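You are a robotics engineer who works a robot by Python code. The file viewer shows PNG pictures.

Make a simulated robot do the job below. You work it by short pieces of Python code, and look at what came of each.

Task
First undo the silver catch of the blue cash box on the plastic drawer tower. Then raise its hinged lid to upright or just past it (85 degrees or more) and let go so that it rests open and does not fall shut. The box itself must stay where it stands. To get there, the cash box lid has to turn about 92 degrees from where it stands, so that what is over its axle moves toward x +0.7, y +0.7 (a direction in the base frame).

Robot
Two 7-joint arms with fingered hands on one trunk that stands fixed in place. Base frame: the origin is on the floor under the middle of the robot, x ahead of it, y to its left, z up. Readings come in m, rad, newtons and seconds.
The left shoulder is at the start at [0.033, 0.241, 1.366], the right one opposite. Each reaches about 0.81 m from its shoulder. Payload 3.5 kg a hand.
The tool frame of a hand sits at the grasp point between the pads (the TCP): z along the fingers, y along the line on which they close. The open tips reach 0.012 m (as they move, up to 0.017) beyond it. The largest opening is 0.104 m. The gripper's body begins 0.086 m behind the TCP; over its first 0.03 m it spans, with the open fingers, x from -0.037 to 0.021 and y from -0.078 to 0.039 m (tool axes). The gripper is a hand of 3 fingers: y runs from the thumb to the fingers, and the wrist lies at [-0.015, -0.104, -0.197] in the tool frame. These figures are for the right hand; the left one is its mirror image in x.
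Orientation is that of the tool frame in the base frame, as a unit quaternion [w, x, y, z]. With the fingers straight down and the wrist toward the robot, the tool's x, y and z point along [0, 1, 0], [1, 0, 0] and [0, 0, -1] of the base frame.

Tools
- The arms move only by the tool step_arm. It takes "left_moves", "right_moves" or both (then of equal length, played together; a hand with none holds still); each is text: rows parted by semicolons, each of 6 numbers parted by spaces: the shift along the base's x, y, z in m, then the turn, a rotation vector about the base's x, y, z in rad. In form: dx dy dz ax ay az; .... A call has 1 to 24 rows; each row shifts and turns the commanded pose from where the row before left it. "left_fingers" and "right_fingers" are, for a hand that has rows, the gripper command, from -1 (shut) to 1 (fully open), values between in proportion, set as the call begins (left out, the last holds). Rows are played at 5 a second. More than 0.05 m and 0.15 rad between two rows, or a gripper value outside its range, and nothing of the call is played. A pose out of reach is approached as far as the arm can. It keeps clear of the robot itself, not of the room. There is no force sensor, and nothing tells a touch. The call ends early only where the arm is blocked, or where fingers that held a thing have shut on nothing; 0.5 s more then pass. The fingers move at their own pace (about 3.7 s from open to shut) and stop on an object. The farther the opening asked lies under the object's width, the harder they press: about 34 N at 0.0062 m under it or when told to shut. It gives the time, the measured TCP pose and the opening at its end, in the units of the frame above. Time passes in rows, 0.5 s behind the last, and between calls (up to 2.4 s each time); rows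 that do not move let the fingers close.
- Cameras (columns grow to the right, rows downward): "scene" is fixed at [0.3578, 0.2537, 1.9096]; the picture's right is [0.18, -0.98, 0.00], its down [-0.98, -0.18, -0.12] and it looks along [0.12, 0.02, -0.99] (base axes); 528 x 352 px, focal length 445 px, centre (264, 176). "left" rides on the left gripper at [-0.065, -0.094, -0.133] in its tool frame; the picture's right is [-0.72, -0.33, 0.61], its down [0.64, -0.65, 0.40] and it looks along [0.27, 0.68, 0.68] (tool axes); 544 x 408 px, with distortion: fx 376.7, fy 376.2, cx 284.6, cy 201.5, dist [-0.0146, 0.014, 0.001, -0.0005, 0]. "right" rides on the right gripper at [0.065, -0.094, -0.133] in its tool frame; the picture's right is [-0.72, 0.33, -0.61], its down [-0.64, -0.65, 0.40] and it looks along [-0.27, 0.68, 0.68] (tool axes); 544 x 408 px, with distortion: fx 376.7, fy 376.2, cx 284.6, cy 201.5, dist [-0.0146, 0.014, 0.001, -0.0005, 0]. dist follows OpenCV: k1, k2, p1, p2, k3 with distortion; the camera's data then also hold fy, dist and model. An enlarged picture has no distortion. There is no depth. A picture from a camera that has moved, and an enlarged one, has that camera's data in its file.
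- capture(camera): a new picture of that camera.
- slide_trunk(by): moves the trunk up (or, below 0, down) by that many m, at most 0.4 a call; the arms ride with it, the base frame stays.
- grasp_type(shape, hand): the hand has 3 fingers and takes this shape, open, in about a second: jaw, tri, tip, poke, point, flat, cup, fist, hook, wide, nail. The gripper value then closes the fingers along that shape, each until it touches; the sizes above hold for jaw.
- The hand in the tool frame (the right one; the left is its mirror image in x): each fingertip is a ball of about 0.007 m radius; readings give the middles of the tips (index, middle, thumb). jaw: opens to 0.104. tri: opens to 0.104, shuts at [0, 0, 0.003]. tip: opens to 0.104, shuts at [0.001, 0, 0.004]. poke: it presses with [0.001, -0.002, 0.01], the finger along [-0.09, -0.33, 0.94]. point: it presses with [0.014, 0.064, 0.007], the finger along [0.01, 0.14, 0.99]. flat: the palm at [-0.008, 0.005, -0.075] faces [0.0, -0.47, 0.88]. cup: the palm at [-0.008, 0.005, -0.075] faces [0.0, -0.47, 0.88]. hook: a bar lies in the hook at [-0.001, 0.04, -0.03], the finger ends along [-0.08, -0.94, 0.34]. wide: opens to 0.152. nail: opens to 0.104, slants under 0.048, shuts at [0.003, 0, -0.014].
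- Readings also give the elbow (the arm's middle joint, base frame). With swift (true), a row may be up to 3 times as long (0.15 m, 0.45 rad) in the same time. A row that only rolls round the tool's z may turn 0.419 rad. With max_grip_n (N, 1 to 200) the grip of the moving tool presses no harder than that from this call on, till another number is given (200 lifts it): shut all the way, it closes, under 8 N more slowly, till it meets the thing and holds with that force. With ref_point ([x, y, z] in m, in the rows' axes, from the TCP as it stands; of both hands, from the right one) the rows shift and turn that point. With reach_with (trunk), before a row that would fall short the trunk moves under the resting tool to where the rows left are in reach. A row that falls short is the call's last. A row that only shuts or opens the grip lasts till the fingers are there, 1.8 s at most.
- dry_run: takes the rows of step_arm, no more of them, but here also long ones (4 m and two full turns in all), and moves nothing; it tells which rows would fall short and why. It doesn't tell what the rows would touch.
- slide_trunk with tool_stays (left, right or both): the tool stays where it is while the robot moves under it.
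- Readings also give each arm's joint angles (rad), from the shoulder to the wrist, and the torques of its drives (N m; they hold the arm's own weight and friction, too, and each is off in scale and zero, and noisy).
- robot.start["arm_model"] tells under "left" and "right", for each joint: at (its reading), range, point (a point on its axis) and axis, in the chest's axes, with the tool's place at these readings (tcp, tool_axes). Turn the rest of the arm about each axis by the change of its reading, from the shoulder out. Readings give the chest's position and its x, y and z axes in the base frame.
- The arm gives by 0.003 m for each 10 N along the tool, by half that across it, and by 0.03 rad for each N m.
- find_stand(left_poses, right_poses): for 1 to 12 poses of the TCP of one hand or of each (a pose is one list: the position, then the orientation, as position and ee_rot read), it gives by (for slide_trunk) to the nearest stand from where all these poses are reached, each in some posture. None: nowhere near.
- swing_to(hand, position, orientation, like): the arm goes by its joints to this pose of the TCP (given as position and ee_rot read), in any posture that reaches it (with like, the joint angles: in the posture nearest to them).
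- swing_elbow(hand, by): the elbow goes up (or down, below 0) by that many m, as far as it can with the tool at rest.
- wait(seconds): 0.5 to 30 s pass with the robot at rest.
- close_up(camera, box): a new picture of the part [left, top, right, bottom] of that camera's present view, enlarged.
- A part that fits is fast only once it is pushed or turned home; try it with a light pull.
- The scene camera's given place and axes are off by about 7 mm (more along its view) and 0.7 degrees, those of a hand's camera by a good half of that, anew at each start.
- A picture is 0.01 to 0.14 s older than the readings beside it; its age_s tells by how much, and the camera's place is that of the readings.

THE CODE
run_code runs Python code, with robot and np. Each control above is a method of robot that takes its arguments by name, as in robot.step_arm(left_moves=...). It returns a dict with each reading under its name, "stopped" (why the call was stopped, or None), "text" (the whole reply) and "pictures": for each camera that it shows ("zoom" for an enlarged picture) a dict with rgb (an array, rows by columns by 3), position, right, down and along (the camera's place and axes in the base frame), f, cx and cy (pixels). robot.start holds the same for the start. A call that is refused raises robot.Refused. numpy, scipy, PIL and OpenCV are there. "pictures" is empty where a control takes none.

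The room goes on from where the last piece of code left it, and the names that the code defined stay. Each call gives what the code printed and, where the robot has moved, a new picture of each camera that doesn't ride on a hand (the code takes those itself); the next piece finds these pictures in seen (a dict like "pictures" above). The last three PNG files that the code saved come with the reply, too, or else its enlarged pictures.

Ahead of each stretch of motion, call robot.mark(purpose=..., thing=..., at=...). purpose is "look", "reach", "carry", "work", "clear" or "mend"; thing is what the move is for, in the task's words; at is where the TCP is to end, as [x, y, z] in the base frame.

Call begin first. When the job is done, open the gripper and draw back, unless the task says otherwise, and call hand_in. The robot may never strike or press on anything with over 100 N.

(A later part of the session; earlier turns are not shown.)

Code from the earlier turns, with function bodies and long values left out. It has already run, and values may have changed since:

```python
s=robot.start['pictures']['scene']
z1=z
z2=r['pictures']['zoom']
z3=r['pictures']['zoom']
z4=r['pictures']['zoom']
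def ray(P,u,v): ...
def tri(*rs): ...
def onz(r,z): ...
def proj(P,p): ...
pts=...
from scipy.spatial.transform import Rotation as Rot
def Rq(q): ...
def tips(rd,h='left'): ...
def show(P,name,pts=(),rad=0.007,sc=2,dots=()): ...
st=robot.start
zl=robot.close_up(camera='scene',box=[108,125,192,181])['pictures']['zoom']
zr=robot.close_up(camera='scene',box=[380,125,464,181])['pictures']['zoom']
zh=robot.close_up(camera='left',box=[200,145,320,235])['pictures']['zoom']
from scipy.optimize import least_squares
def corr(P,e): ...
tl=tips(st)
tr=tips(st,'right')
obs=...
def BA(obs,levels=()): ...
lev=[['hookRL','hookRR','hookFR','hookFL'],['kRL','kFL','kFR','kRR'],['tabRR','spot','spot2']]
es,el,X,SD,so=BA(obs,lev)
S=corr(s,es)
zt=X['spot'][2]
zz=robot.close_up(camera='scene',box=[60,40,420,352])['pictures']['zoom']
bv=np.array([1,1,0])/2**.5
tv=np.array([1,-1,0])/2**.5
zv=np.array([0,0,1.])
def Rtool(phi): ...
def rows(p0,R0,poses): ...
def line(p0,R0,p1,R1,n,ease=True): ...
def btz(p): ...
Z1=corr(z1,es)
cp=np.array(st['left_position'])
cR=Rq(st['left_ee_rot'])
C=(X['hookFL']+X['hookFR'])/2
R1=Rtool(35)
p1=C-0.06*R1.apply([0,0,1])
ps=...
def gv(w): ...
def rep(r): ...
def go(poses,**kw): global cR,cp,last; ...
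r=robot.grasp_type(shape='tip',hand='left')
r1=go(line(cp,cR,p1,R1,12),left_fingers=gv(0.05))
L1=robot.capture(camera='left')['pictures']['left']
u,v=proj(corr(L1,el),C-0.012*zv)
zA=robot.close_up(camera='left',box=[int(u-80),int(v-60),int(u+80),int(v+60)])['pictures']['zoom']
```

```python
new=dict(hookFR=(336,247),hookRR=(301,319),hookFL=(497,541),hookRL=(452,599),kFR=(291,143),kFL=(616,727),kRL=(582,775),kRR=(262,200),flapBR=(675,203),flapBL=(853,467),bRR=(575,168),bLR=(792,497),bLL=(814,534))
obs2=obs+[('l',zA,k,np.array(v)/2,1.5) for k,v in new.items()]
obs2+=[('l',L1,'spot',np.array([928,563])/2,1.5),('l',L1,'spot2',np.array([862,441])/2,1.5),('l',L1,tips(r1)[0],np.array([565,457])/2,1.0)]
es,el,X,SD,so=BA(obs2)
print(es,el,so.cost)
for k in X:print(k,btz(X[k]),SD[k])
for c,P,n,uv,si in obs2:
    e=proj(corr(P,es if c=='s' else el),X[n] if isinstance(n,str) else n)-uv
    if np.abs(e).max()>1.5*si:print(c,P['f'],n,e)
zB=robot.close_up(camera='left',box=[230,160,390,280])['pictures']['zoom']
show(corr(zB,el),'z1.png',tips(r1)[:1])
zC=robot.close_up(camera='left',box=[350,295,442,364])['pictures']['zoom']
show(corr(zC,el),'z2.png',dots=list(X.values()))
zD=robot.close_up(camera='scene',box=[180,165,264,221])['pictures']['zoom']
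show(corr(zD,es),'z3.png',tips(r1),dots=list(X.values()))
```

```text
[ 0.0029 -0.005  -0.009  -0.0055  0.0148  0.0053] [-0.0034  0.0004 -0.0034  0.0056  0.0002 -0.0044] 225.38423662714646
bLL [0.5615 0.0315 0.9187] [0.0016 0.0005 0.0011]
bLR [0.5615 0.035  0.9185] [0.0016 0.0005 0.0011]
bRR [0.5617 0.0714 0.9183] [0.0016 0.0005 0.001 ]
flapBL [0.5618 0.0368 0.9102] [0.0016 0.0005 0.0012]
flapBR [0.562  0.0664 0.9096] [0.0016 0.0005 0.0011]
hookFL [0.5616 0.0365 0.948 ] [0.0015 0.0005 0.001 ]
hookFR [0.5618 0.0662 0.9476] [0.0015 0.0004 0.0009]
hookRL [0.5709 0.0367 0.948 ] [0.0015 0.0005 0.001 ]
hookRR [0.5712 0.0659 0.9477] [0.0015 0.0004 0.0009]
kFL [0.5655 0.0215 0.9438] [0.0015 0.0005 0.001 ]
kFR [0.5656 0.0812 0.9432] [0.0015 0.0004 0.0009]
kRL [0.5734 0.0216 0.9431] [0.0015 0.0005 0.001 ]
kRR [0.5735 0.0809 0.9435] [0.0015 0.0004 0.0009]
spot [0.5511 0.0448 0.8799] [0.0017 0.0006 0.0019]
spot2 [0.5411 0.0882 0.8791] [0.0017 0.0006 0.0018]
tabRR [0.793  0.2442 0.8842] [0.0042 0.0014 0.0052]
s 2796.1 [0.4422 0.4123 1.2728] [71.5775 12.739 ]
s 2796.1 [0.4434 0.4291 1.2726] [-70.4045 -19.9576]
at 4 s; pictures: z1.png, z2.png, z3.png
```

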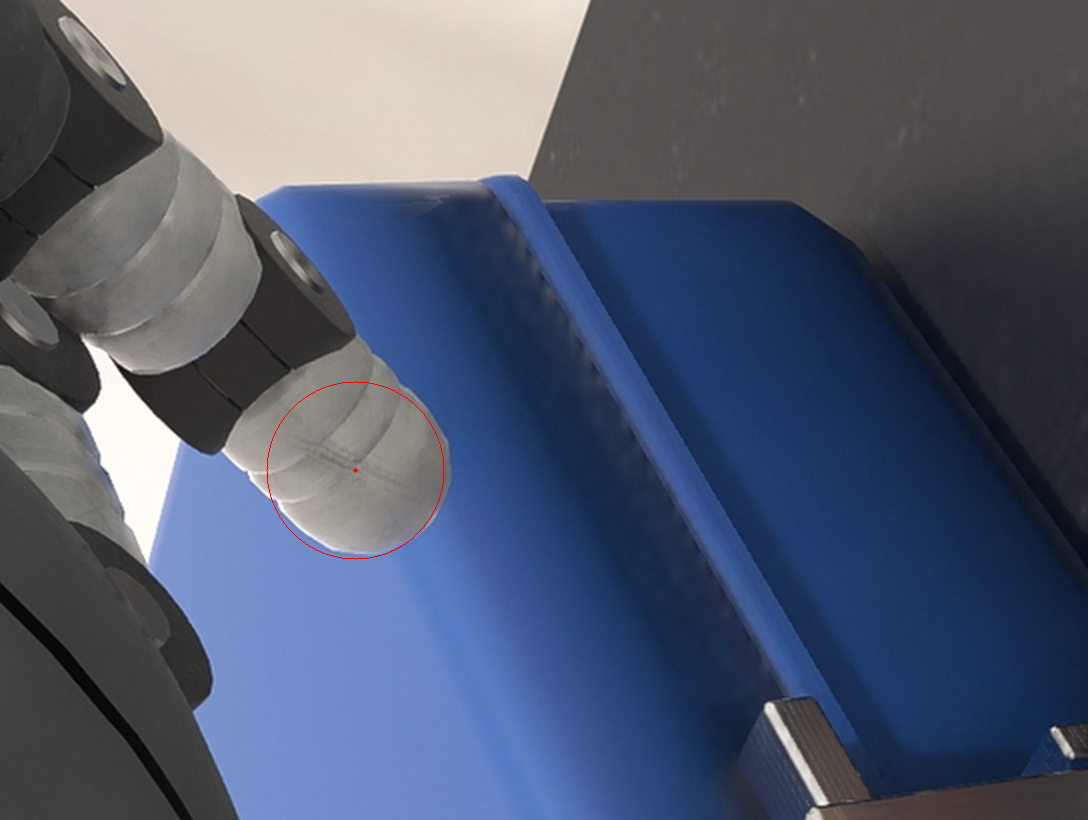

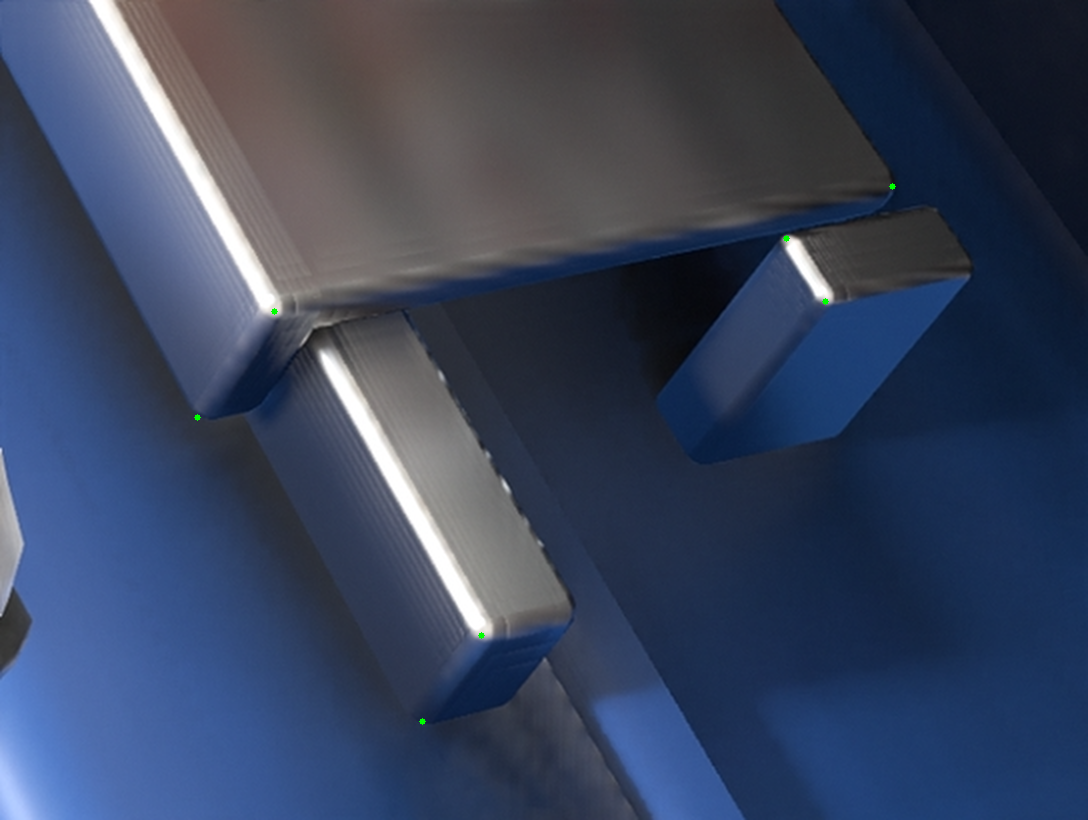

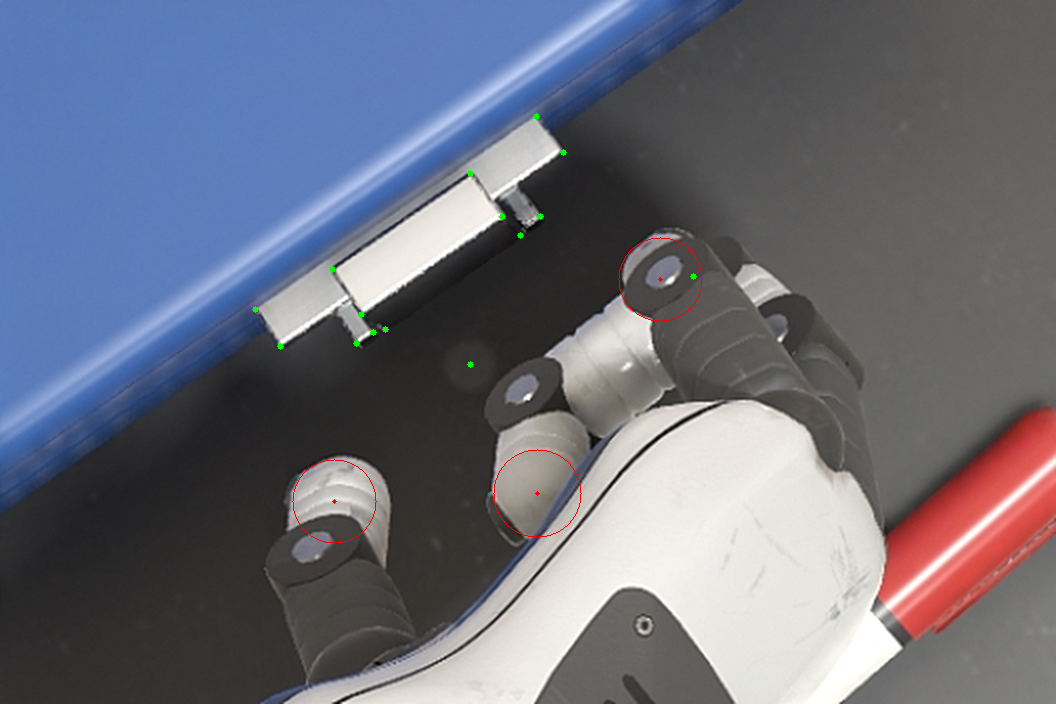

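```python
obs3=[o for o in obs2 if o[1] is not zl]
t1=tips(r1)
obs3+=[('s',zl,tl[1],np.array([505,335])/2,5),('s',zl,tl[0],np.array([650,365])/2,5),('s',zD,t1[2],np.array([341,505])/2,2),('s',zD,t1[1],np.array([537,495])/2,3),('l',zB,t1[0],np.array([362,465])/2,2.5)]
es,el,X,SD,so=BA(obs3)
print(es,el,so.cost)
for k in X:print(k,btz(X[k]),SD[k])
def onp(r,n,d0):
    o,d=r;return o+d*(d0-o@n)/(d@n)
def W(b,t,z): return b*bv+t*tv+z*zv
ZC=corr(zC,el);ZB=corr(zB,el);Z1=corr(z1,es);Z4=corr(z4,el)
tk=X['kFL']@tv;th=X['hookFL']@tv;tb=X['bLL']@tv
for n,uv,tt in [('k front bottom',(575,618),tk),('k rear bottom',(516,703),tk),('hook rear bottom',(250,412),th),('br front bottom',(971,275),tb),('br rear top',(703,463),tb),('br rear bottom',(837,436),tb),('flap back',(620,266),th)]:
    print(n,btz(onp(ray(ZC,uv[0]/2,uv[1]/2),tv,tt)))
bw=X['kRL']@bv
for n,uv in [('rim top',(690,525)),('rim bot',(730,520))]: print(n,btz(onp(ray(ZB,uv[0]/2,uv[1]/2),bv,bw-0.001)))
for zt in [0.955,0.96,0.965]:
    print(zt,[btz(onz(ray(Z1,*uv),zt)) for uv in [(200,98),(250,66),(340,100),(160,283)]],[btz(onz(ray(Z4,uv[0]/2,uv[1]*410/816),zt)) for uv in [(440,270),(700,61),(600,738)]])
zE=robot.close_up(camera='left',box=[230,168,550-6,404])['pictures']['zoom']
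show(corr(zE,el),'z1.png',dots=[W(b,0.176,0.962) for b in np.arange(0.59,0.76,0.02)]+[W(0.745,t,0.962) for t in np.arange(-0.07,0.17,0.02)])
zF=robot.close_up(camera='scene',box=[150,80,240,140])['pictures']['zoom'];show(zF,'z2.png')
```

```text
[ 0.0019 -0.0052 -0.007  -0.0057  0.0154  0.0066] [-0.0037  0.001  -0.0033  0.0071  0.0003 -0.004 ] 14.846485957412387
bLL [0.5618 0.0315 0.9189] [0.0007 0.0004 0.0008]
bLR [0.5618 0.035  0.9187] [0.0007 0.0004 0.0008]
bRR [0.5619 0.0713 0.9185] [0.0008 0.0004 0.0007]
flapBL [0.5621 0.0368 0.9104] [0.0008 0.0004 0.0008]
flapBR [0.5622 0.0664 0.9098] [0.0008 0.0004 0.0008]
hookFL [0.5618 0.0364 0.9482] [0.0007 0.0004 0.0006]
hookFR [0.562  0.0662 0.9478] [0.0007 0.0003 0.0006]
hookRL [0.5712 0.0367 0.9482] [0.0007 0.0004 0.0006]
hookRR [0.5714 0.0659 0.948 ] [0.0007 0.0003 0.0006]
kFL [0.5658 0.0215 0.944 ] [0.0007 0.0004 0.0007]
kFR [0.5658 0.0811 0.9434] [0.0007 0.0003 0.0006]
kRL [0.5736 0.0216 0.9433] [0.0007 0.0004 0.0007]
kRR [0.5736 0.0809 0.9438] [0.0007 0.0003 0.0006]
spot [0.5514 0.0448 0.8801] [0.0008 0.0005 0.0016]
spot2 [0.5413 0.0881 0.8794] [0.0009 0.0005 0.0016]
tabRR [0.7921 0.2438 0.886 ] [0.0037 0.0014 0.005 ]
k front bottom [0.5663 0.0215 0.9384]
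k rear bottom [0.574  0.0215 0.9378]
hook rear bottom [0.5711 0.0364 0.9453]
br front bottom [0.5622 0.0315 0.9093]
br rear top [0.5762 0.0315 0.9183]
br rear bottom [0.5765 0.0315 0.9094]
flap back [0.5641 0.0364 0.9268]
rim top [0.5726 0.1103 0.9354]
rim bot [0.5726 0.1106 0.9304]
0.955 [array([0.7468, 0.0619, 0.955 ]), array([0.7457, 0.1214, 0.955 ]), array([0.6653, 0.1761, 0.955 ]), array([ 0.6144, -0.0727,  0.955 ])] [array([0.746 , 0.0818, 0.955 ]), array([0.6508, 0.1795, 0.955 ]), array([ 0.6426, -0.0756,  0.955 ])]
0.96 [array([0.7452, 0.062 , 0.96  ]), array([0.7441, 0.1212, 0.96  ]), array([0.6641, 0.1756, 0.96  ]), array([ 0.6135, -0.0719,  0.96  ])] [array([0.7428, 0.0804, 0.96  ]), array([0.6486, 0.177 , 0.96  ]), array([ 0.6405, -0.0753,  0.96  ])]
0.965 [array([0.7436, 0.0621, 0.965 ]), array([0.7425, 0.121 , 0.965 ]), array([0.6629, 0.1751, 0.965 ]), array([ 0.6125, -0.0712,  0.965 ])] [array([0.7396, 0.079 , 0.965 ]), array([0.6465, 0.1746, 0.965 ]), array([ 0.6385, -0.075 ,  0.965 ])]
at 4 s; pictures: z1.png, z2.png
```

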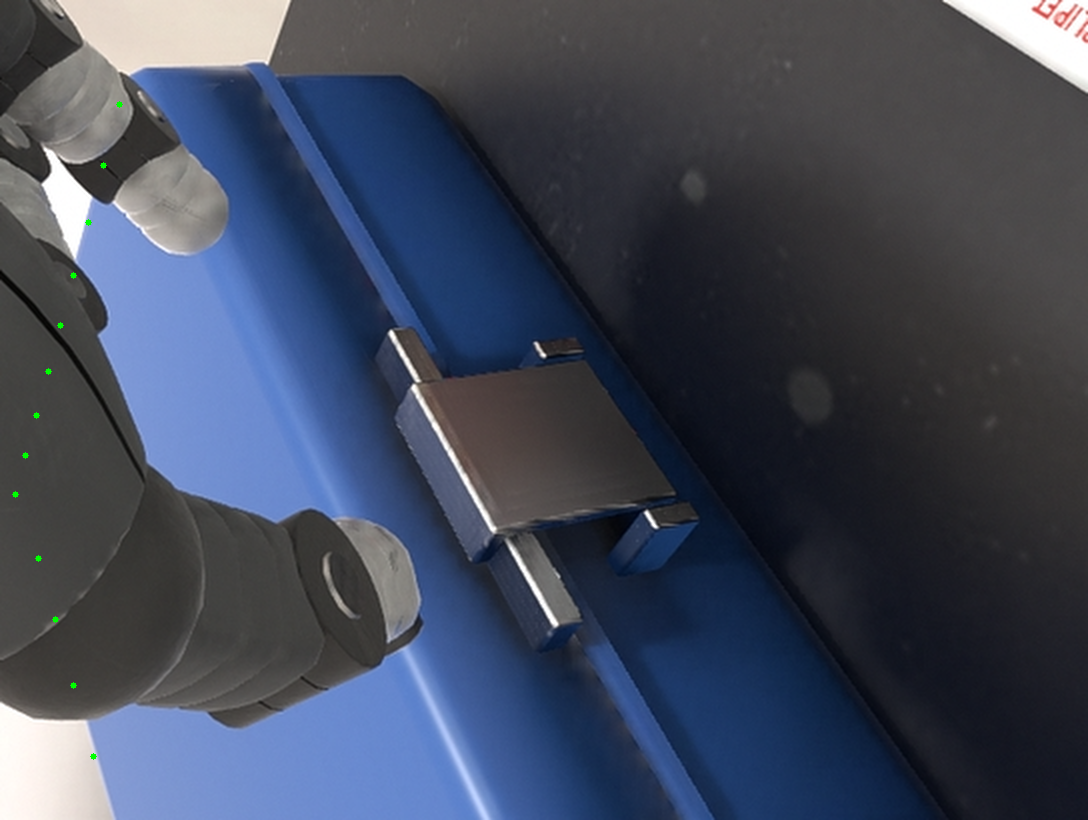

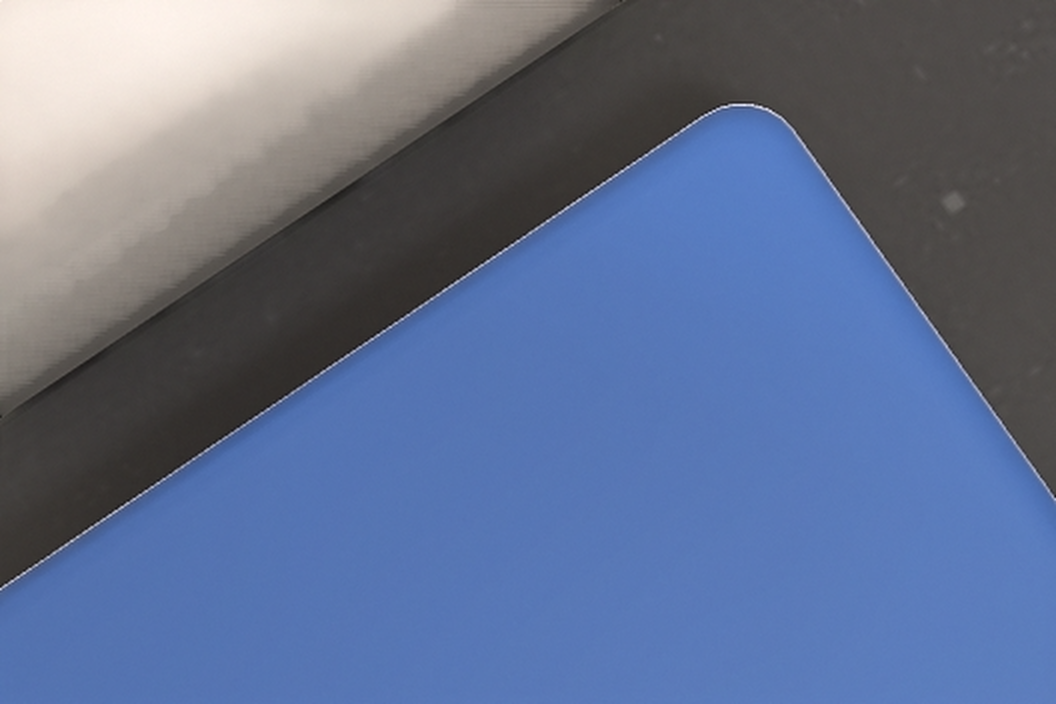

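```python
tc=0.0513
def pose(b,z,phi,t=None):
    R=Rtool(phi);return W(b,tc+0.0003 if t is None else t,z)-0.0035*R.apply([0,0,1]),R
pg,Rg=pose(0.5615,0.9508,35)
robot.mark(purpose='reach',thing='silver catch of the cash box',at=[float(v) for v in pg])
r2=go(line(cp,cR,pg,Rg,6),left_fingers=gv(0.041))
def look(r,hw=80,sw=42,dots=()):
    T=tips(r);c=(T[0]+T[2])/2
    L=robot.capture(camera='left')['pictures']['left']
    u,v=proj(corr(L,el),c)
    a=robot.close_up(camera='left',box=[int(u-hw+20),int(v-hw*.75),int(u+hw+20),int(v+hw*.75)])['pictures']['zoom']
    show(corr(a,el),'z1.png',T[[0,2]],dots=dots)
    u,v=proj(corr(s,es),c)
    b=robot.close_up(camera='scene',box=[int(u-sw),int(v-sw*2/3),int(u+sw),int(v+sw*2/3)])['pictures']['zoom']
    show(corr(b,es),'z2.png',T[[0,2]],dots=dots)
    return corr(a,el),corr(b,es),corr(L,el)
v2=look(r2,dots=list(X.values()))
```

```text
stopped None t 5.5
left_position [0.4325, 0.3578, 0.9541]
left_ee_rot [-0.116, 0.881, 0.365, 0.279]
left_gripper_width 0.0416
left_fingertips [[0.0, 0.0286, 0.0034], [0.0086, -0.0038, -0.0474], [-0.0004, -0.028, 0.0025]]
left_joint angles [-0.089, 0.918, -0.319, 1.96, 0.353, -0.686, -0.264]
left_joint torques [5.69, 7.83, 4.94, 3.76, -0.13, 0.67, 0.0]
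left_elbow [0.0367, 0.4745, 1.1769]
chest position [0.0136, -0.0009, 1.3674]
tcp btz [0.5588 0.0528 0.9541] tips btz [array([0.5608, 0.0814, 0.9513]), array([0.5386, 0.0491, 0.9978]), array([0.5599, 0.0248, 0.9518])]
cmd btz [0.5595 0.0516 0.9537]
at 6 s; pictures: scene, z1.png, z2.png
```

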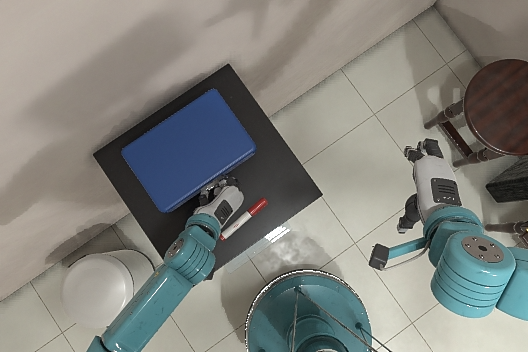

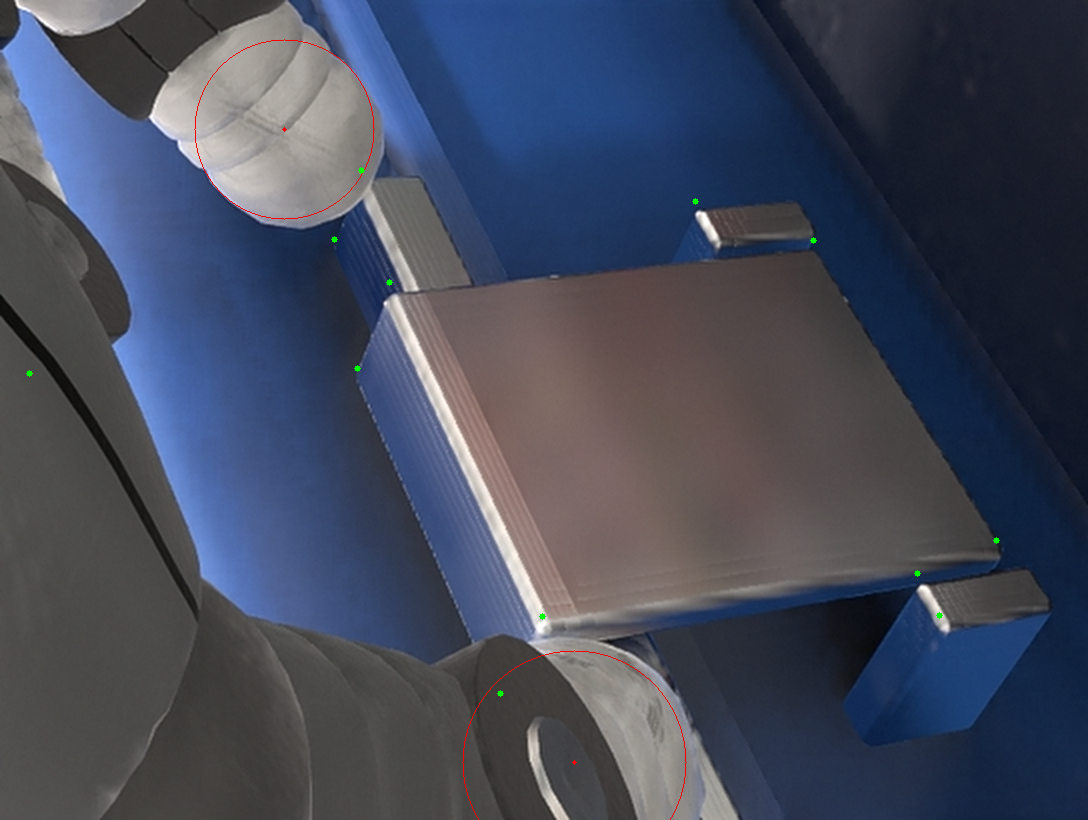

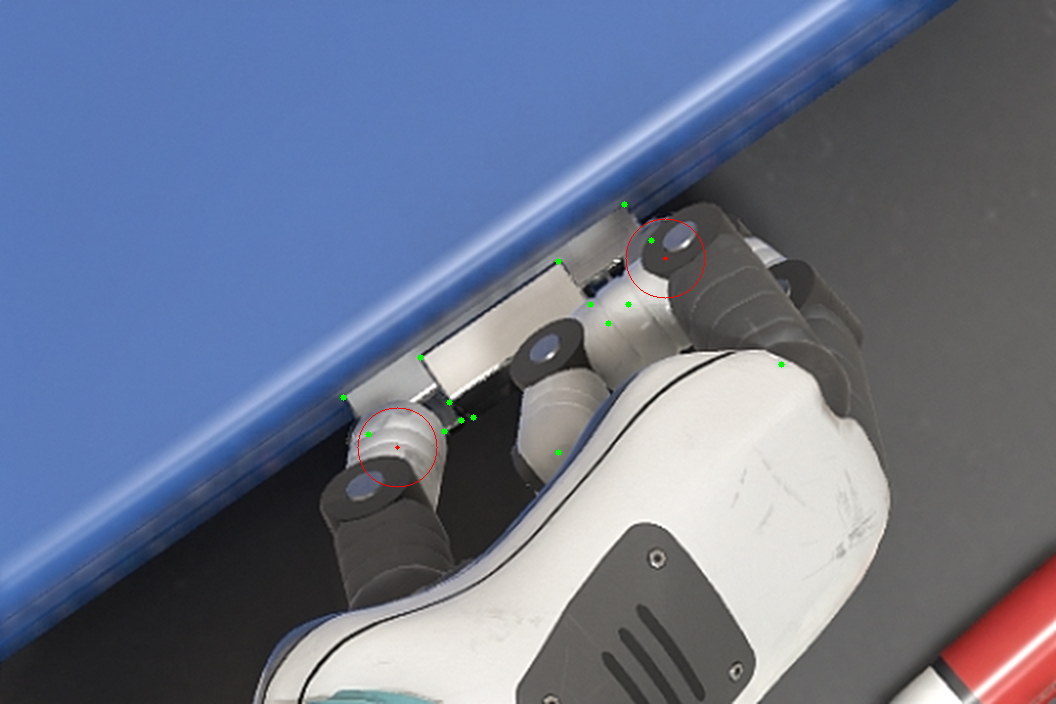

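```python
pp=cp+W(0.0006,-0.0015,-0.0012)
r3=go([(pp,cR)]*4,left_fingers=-1,max_grip_n=10)
v3=look(r3,dots=list(X.values()))
```

```text
stopped None t 6.8
left_position [0.4316, 0.3596, 0.9538]
left_ee_rot [-0.115, 0.881, 0.366, 0.279]
left_gripper_width 0.0271
left_fingertips [[-0.0003, 0.0184, 0.0036], [0.0093, -0.0027, -0.0492], [0.0001, -0.0205, 0.0026]]
left_joint angles [-0.098, 0.923, -0.316, 1.96, 0.353, -0.679, -0.262]
left_joint torques [5.08, 8.27, 5.25, 2.97, -0.34, 0.05, -0.01]
left_elbow [0.0341, 0.4755, 1.1739]
chest position [0.0137, -0.0012, 1.3674]
tcp btz [0.5595 0.0509 0.9538] tips btz [array([0.5613, 0.0693, 0.9507]), array([0.5388, 0.0482, 0.9994]), array([0.561 , 0.0304, 0.9517])]
cmd btz [0.5601 0.0501 0.9525]
at 7 s; pictures: scene, z1.png, z2.png
```

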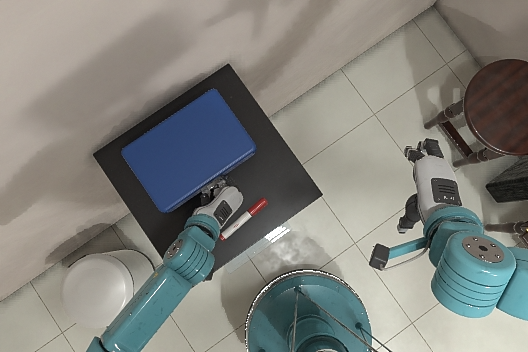

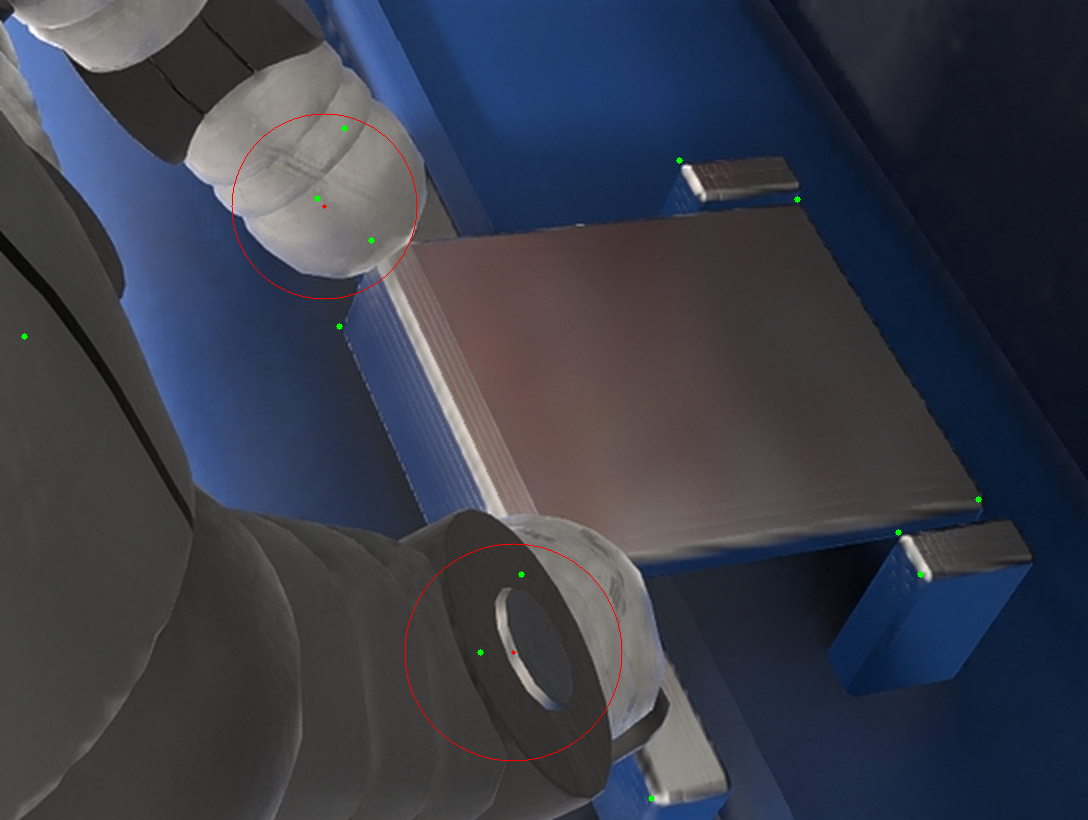

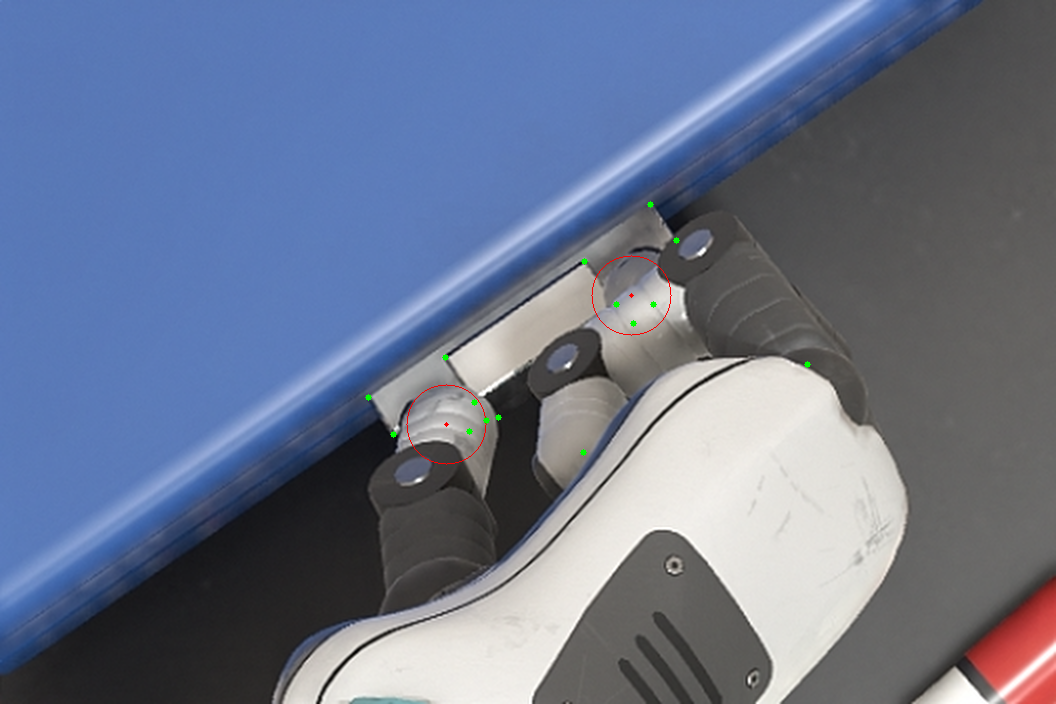

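```python
piv=np.array([0.564,0.914])
def cpose(al,phi):
    a=np.radians(al);db,dz=-0.0019,0.0356-0.0006*min(al/20,1)
    return pose(piv[0]+db*np.cos(a)-dz*np.sin(a),piv[1]+db*np.sin(a)+dz*np.cos(a),phi,0.0503)
def cdots(al):
    a=np.radians(al);o=[]
    for k in ['hookFL','hookFR','hookRL','hookRR','flapBL','flapBR']:
        b,t,z=btz(X[k]);db,dz=b-piv[0],z-piv[1]
        o.append(W(piv[0]+db*np.cos(a)-dz*np.sin(a),t,piv[1]+db*np.sin(a)+dz*np.cos(a)))
    return o+[X[k] for k in ['kFL','kFR','kRL','kRR','bLL','bRR']]
robot.mark(purpose='work',thing='silver catch of the cash box',at=[float(v) for v in cpose(75,58)[0]])
r4=go([cpose(a,35+a*0.4) for a in [4,10,16,23,30]])
v4=look(r4,dots=cdots(30))
```

```text
stopped stopped in row 5 (left hand): the held thing left the tool; the commanded pose is now the measured one t 8.3
left_position [0.4187, 0.3484, 0.9454]
left_ee_rot [-0.15, 0.848, 0.351, 0.368]
left_gripper_width 0.0108
left_fingertips [[-0.0007, 0.0118, 0.0043], [0.0093, -0.004, -0.0475], [0.0008, -0.0131, 0.0027]]
left_joint angles [-0.241, 0.735, -0.253, 2.007, -0.058, -0.648, -0.251]
left_joint torques [3.61, 6.05, 3.84, 4.57, -0.27, 0.53, 0.02]
left_elbow [-0.0063, 0.4376, 1.1411]
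chest position [0.0136, -0.0009, 1.3674]
tcp btz [0.5424 0.0497 0.9454] tips btz [array([0.5451, 0.0615, 0.942 ]), array([0.5142, 0.0455, 0.9847]), array([0.545 , 0.0366, 0.9441])]
cmd btz [0.5423 0.0503 0.9457]
at 9 s; pictures: scene, z1.png, z2.png
```

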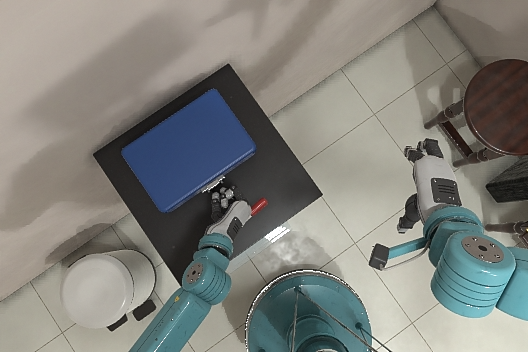

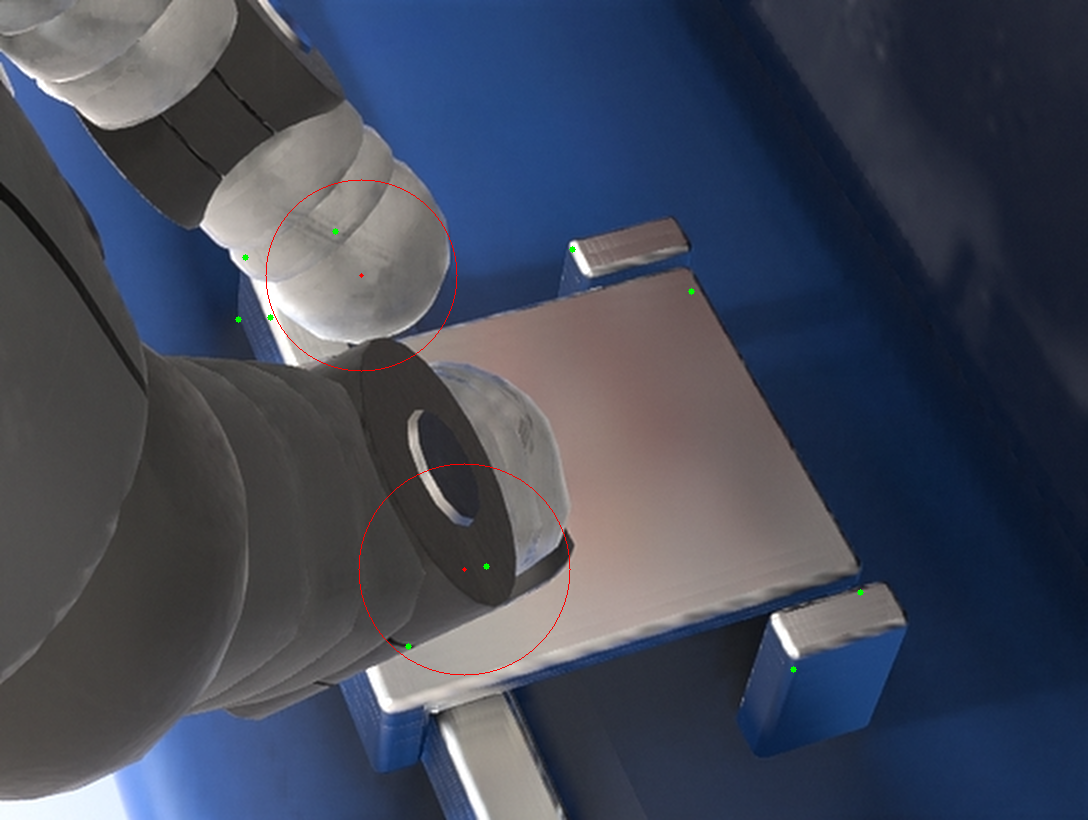

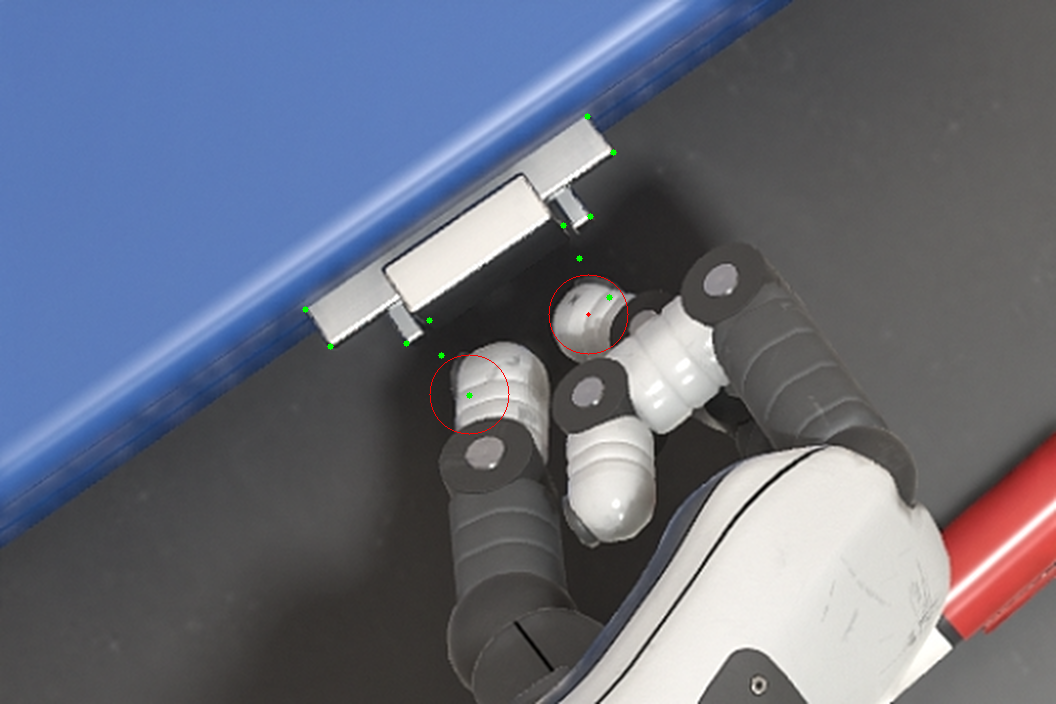

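```python
cp=np.array(r4['left_position']);cR=Rq(r4['left_ee_rot'])
path=[(0.547,0.949,44),(0.551,0.956,39),(0.556,0.961,33),(0.561,0.9625,27),(0.5645,0.961,23),(0.566,0.958,21),(0.5664,0.954,20),(0.5664,0.9508,20)]
ps=[pose(b,z,ph,0.0513) for b,z,ph in path]
robot.mark(purpose='mend',thing='silver catch of the cash box',at=[float(v) for v in ps[-1][0]])
r5=go(ps,left_fingers=gv(0.037),max_grip_n=28)
v5=look(r5,dots=cdots(0))
```

```text
stopped None t 10.6
left_position [0.4352, 0.3607, 0.9565]
left_ee_rot [-0.068, 0.91, 0.377, 0.162]
left_gripper_width 0.0362
left_fingertips [[0.0, 0.0251, 0.0042], [0.0088, -0.0029, -0.0467], [-0.0004, -0.0257, 0.0034]]
left_joint angles [0.091, 1.037, -0.417, 1.841, 0.862, -0.702, -0.407]
left_joint torques [5.19, 9.22, 5.18, 2.78, -0.08, 0.41, 0.08]
left_elbow [0.0668, 0.494, 1.2031]
chest position [0.0134, -0.0011, 1.3674]
tcp btz [0.5628 0.0527 0.9565] tips btz [array([0.5642, 0.0778, 0.9525]), array([0.5549, 0.0499, 1.0034]), array([0.5636, 0.027 , 0.9532])]
cmd btz [0.5652 0.0513 0.9541]
at 11 s; pictures: scene, z1.png, z2.png
```

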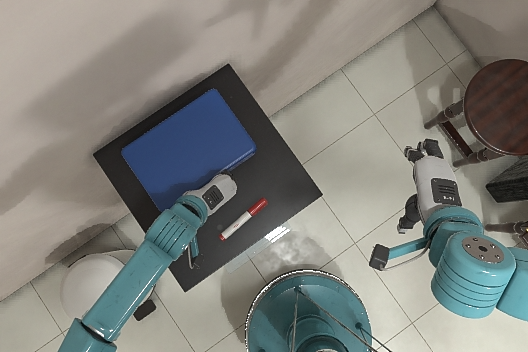

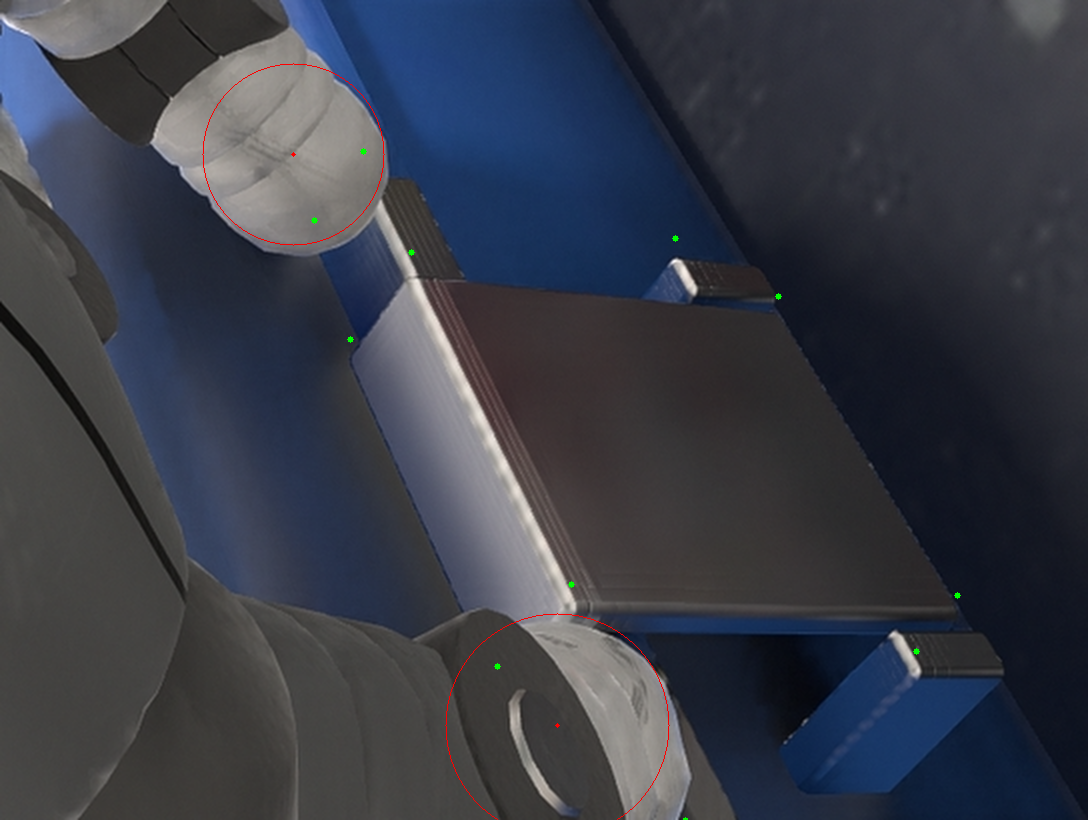

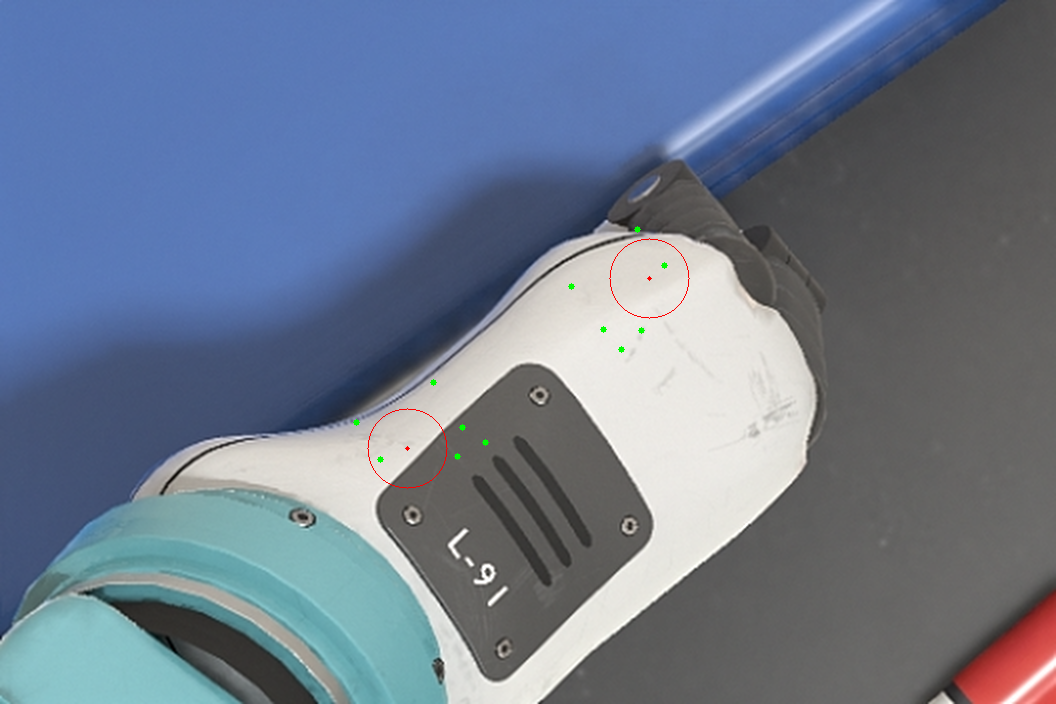

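```python
def pnp(P,feat,r,XX=None):
    XX=XX or X
    p0=np.array(r['left_position'])
    def f(x):
        R=Rot.from_rotvec(x[3:]);o=list(x/np.array([.0015]*3+[.004]*3))
        for k,uv in feat.items():
            o+=list((proj(P,p0+R.inv().apply(XX[k]-p0-x[:3]))-np.array(uv)/2)/1.2)
        return o
    so=least_squares(f,np.zeros(6),x_scale=0.001)
    print('hand shift btz',btz(so.x[:3]),so.x[3:],'cost',so.cost,'tips',[btz(p+so.x[:3]) for p in tips(r)[[0,2]]])
    return so.x
pnp(v5[0],dict(hookFR=(411,279),hookRR=(351,360),hookFL=(574,613),flapBR=(778,313),flapBL=(958,612),bRR=(676,260),bLR=(892,633),bLL=(917,677)),r5)
pnp(v2[0],dict(hookFR=(389,294),hookRR=(357,378),hookFL=(543,633),flapBR=(814,251),flapBL=(1001,552),bRR=(697,210),bLR=(920,586),bLL=(945,632)),r2)
pnp(v3[0],dict(hookRR=(343,331),flapBR=(798,207),flapBL=(982,505),bRR=(682,165),bLR=(902,537),bLL=(926,581)),r3)
for r in (r1,r2,r3,r4,r5):
    z=Rq(r['left_ee_rot']).apply([0,0,1]);print(np.degrees(np.arctan2(z@bv,-z[2])))
```

```text
hand shift btz [-0.0015  0.001   0.0005] [0.0043 0.0015 0.0016] cost 7.073465254653414 tips [array([0.5628, 0.0788, 0.953 ]), array([0.5621, 0.028 , 0.9537])]
hand shift btz [ 0.0004  0.0014 -0.0007] [0.001  0.0004 0.001 ] cost 2.3573863072081878 tips [array([0.5612, 0.0828, 0.9506]), array([0.5603, 0.0262, 0.9511])]
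hand shift btz [-0.0002  0.0004  0.0002] [-0.0003  0.0017 -0.0006] cost 1.4124433769982812 tips [array([0.5612, 0.0697, 0.9509]), array([0.5609, 0.0308, 0.9519])]
35.23389868870191
35.161614897026226
35.10662038333214
46.8248672292669
20.226547377924494
at 11 s; pictures: none, as the robot has not moved
```

```python
rc=robot.capture(camera='left');print(rc['text'][:900])
show(corr(rc['pictures']['left'],el),'z1.png',dots=cdots(0))
am=robot.start['arm_model']['left']
def fk(r):
    q=np.array(r['left_joint angles'])-am['at'];P=np.array(am['point'],float);A=np.array(am['axis'],float);tcp=np.array(am['tcp'],float)
    for i in range(7):
        R=Rot.from_rotvec(A[i]*q[i]);o=P[i].copy()
        P[i+1:]=o+R.apply(P[i+1:]-o) if i<6 else P[i+1:];A[i+1:]=R.apply(A[i+1:]) if i<6 else A[i+1:];tcp=o+R.apply(tcp-o)
    Cx=np.array(r['chest axes']);c=np.array(r['chest position'])
    return c+P@Cx,A@Cx,c+tcp@Cx
for n,r in dict(st=st,r1=r1,r2=r2,r3=r3,r4=r4,r5=r5).items():
    P,A,tcp=fk(r)
    J=np.array([np.cross(A[i],tcp-P[i]) for i in range(7)])
    com=P[5]+0.35*(tcp-P[5]);g=np.array([np.cross(A[i],com-P[i])[2]*9.81 for i in range(7)])
    print(n,'fk',btz(tcp),'tau',r['left_joint torques'][4:],'g/kg',g[4:],'Jb',(J@bv)[4:],'Jt',(J@tv)[4:],'Jz',J[4:,2])
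```

```text
taken
st fk [ 0.5668 -0.0223  1.2769] tau [-0.22, 0.65, 0.01] g/kg [-0.1335  0.3349  0.0312] Jb [-0.2097  0.045  -0.0165] Jt [0.0663 0.1939 0.0335] Jz [-0.0388  0.0975  0.0091]
r1 fk [0.5306 0.0511 0.9966] tau [-0.21, 0.73, -0.05] g/kg [-0.2792  0.364  -0.0443] Jb [-0.1668 -0.0238 -0.0342] Jt [0.0288 0.1953 0.0121] Jz [-0.0813  0.106  -0.0129]
r2 fk [0.5587 0.0537 0.9541] tau [-0.13, 0.67, 0.0] g/kg [-0.2306  0.3885 -0.0442] Jb [-0.1509 -0.009  -0.0342] Jt [0.0364 0.1927 0.0121] Jz [-0.0671  0.1132 -0.0128]
r3 fk [0.5583 0.0514 0.9529] tau [-0.34, 0.05, -0.01] g/kg [-0.2295  0.387  -0.0441] Jb [-0.15   -0.0094 -0.0342] Jt [0.0358 0.1929 0.0121] Jz [-0.0668  0.1127 -0.0128]
r4 fk [0.5412 0.0518 0.9463] tau [-0.27, 0.53, 0.02] g/kg [-0.3226  0.3689 -0.0672] Jb [-0.1293 -0.0344 -0.0309] Jt [0.0338 0.1931 0.0121] Jz [-0.0939  0.1074 -0.0195]
r5 fk [0.5639 0.0536 0.9564] tau [-0.08, 0.41, 0.08] g/kg [-0.0567  0.396  -0.0128] Jb [-0.162   0.0503 -0.0363] Jt [0.0542 0.1849 0.0121] Jz [-0.0164  0.1153 -0.0037]
at 11 s; pictures: z1.png
```

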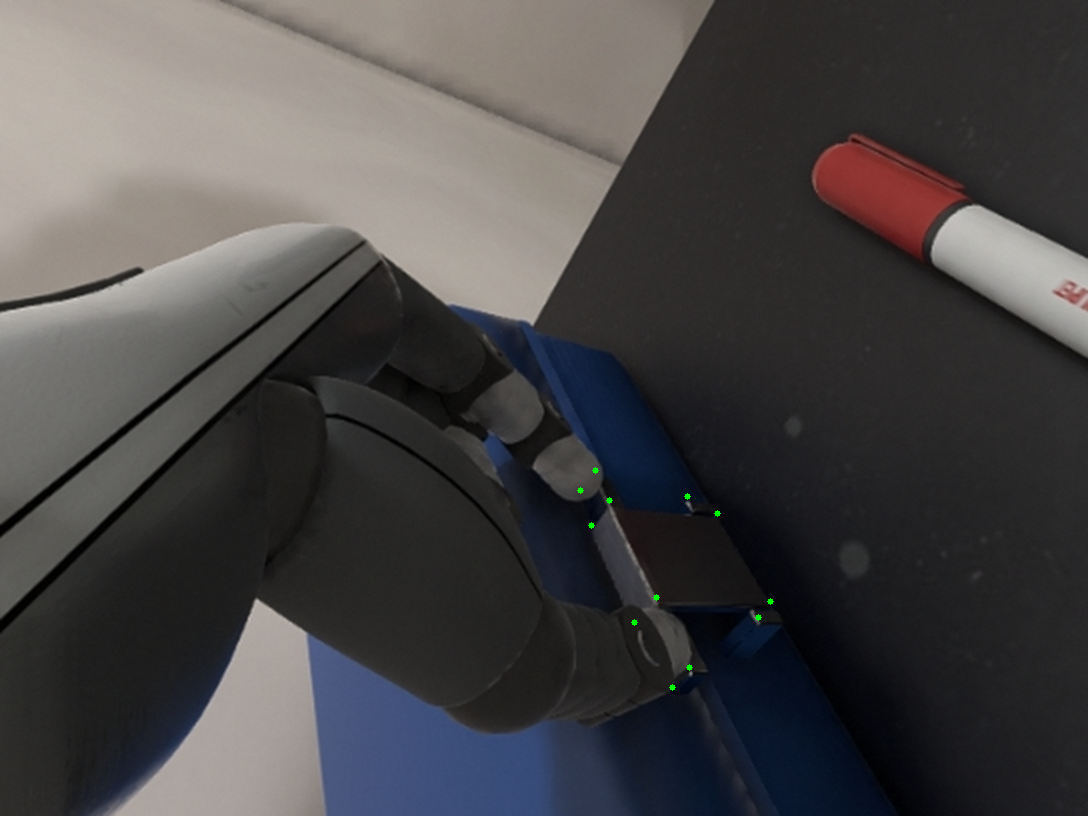

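```python
def boxshift():
    z=robot.close_up(camera='scene',box=[150,80,240,140])['pictures']['zoom']
    def m(P):
        a=P['rgb'].astype(float);return (a[...,2]-a[...,0])>45
    a,b=m(zF),m(z)
    print('back edge rows',[(a[:,c].argmax(),b[:,c].argmax()) for c in (100,200,300)],'right edge',[(a[:,c].argmax(),b[:,c].argmax()) for c in (440,480,520)])
boxshift()
print(proj(v5[2],X['spot'])*2,proj(v5[2],X['spot2'])*2)
```

```text
back edge rows [(np.int64(228), np.int64(228)), (np.int64(161), np.int64(161)), (np.int64(93), np.int64(93))] right edge [(np.int64(128), np.int64(128)), (np.int64(184), np.int64(184)), (np.int64(240), np.int64(240))]
[854.0941 554.9248] [794.1533 422.2689]
at 11 s; pictures: 045_zoom.png
```

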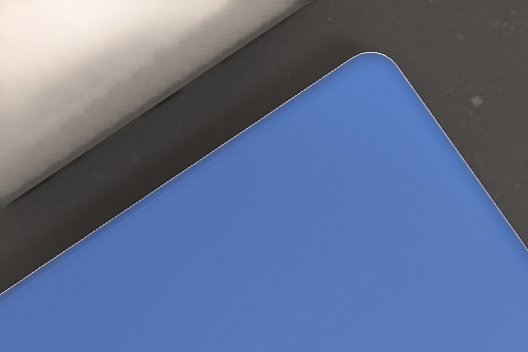

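```python
r6=go([(cp+W(0.0026,-0.0018,-0.0022),cR)])
v6=look(r6,dots=cdots(0))
```

```text
stopped None t 11.3
left_position [0.4353, 0.3617, 0.9559]
left_ee_rot [-0.065, 0.91, 0.376, 0.162]
left_gripper_width 0.0376
left_fingertips [[-0.0003, 0.0254, 0.0036], [0.0088, -0.0029, -0.0467], [-0.0012, -0.026, 0.0029]]
left_joint angles [0.091, 1.042, -0.419, 1.834, 0.88, -0.693, -0.421]
left_joint torques [5.36, 11.15, 5.49, -0.09, -0.92, -0.15, -0.2]
left_elbow [0.0657, 0.4946, 1.2021]
chest position [0.0109, -0.0015, 1.3666]
tcp btz [0.5636 0.052  0.9559] tips btz [array([0.5645, 0.0775, 0.9525]), array([0.5558, 0.049 , 1.0028]), array([0.5635, 0.0261, 0.9527])]
cmd btz [0.5678 0.0495 0.9519]
at 11 s; pictures: scene, z1.png, z2.png
```

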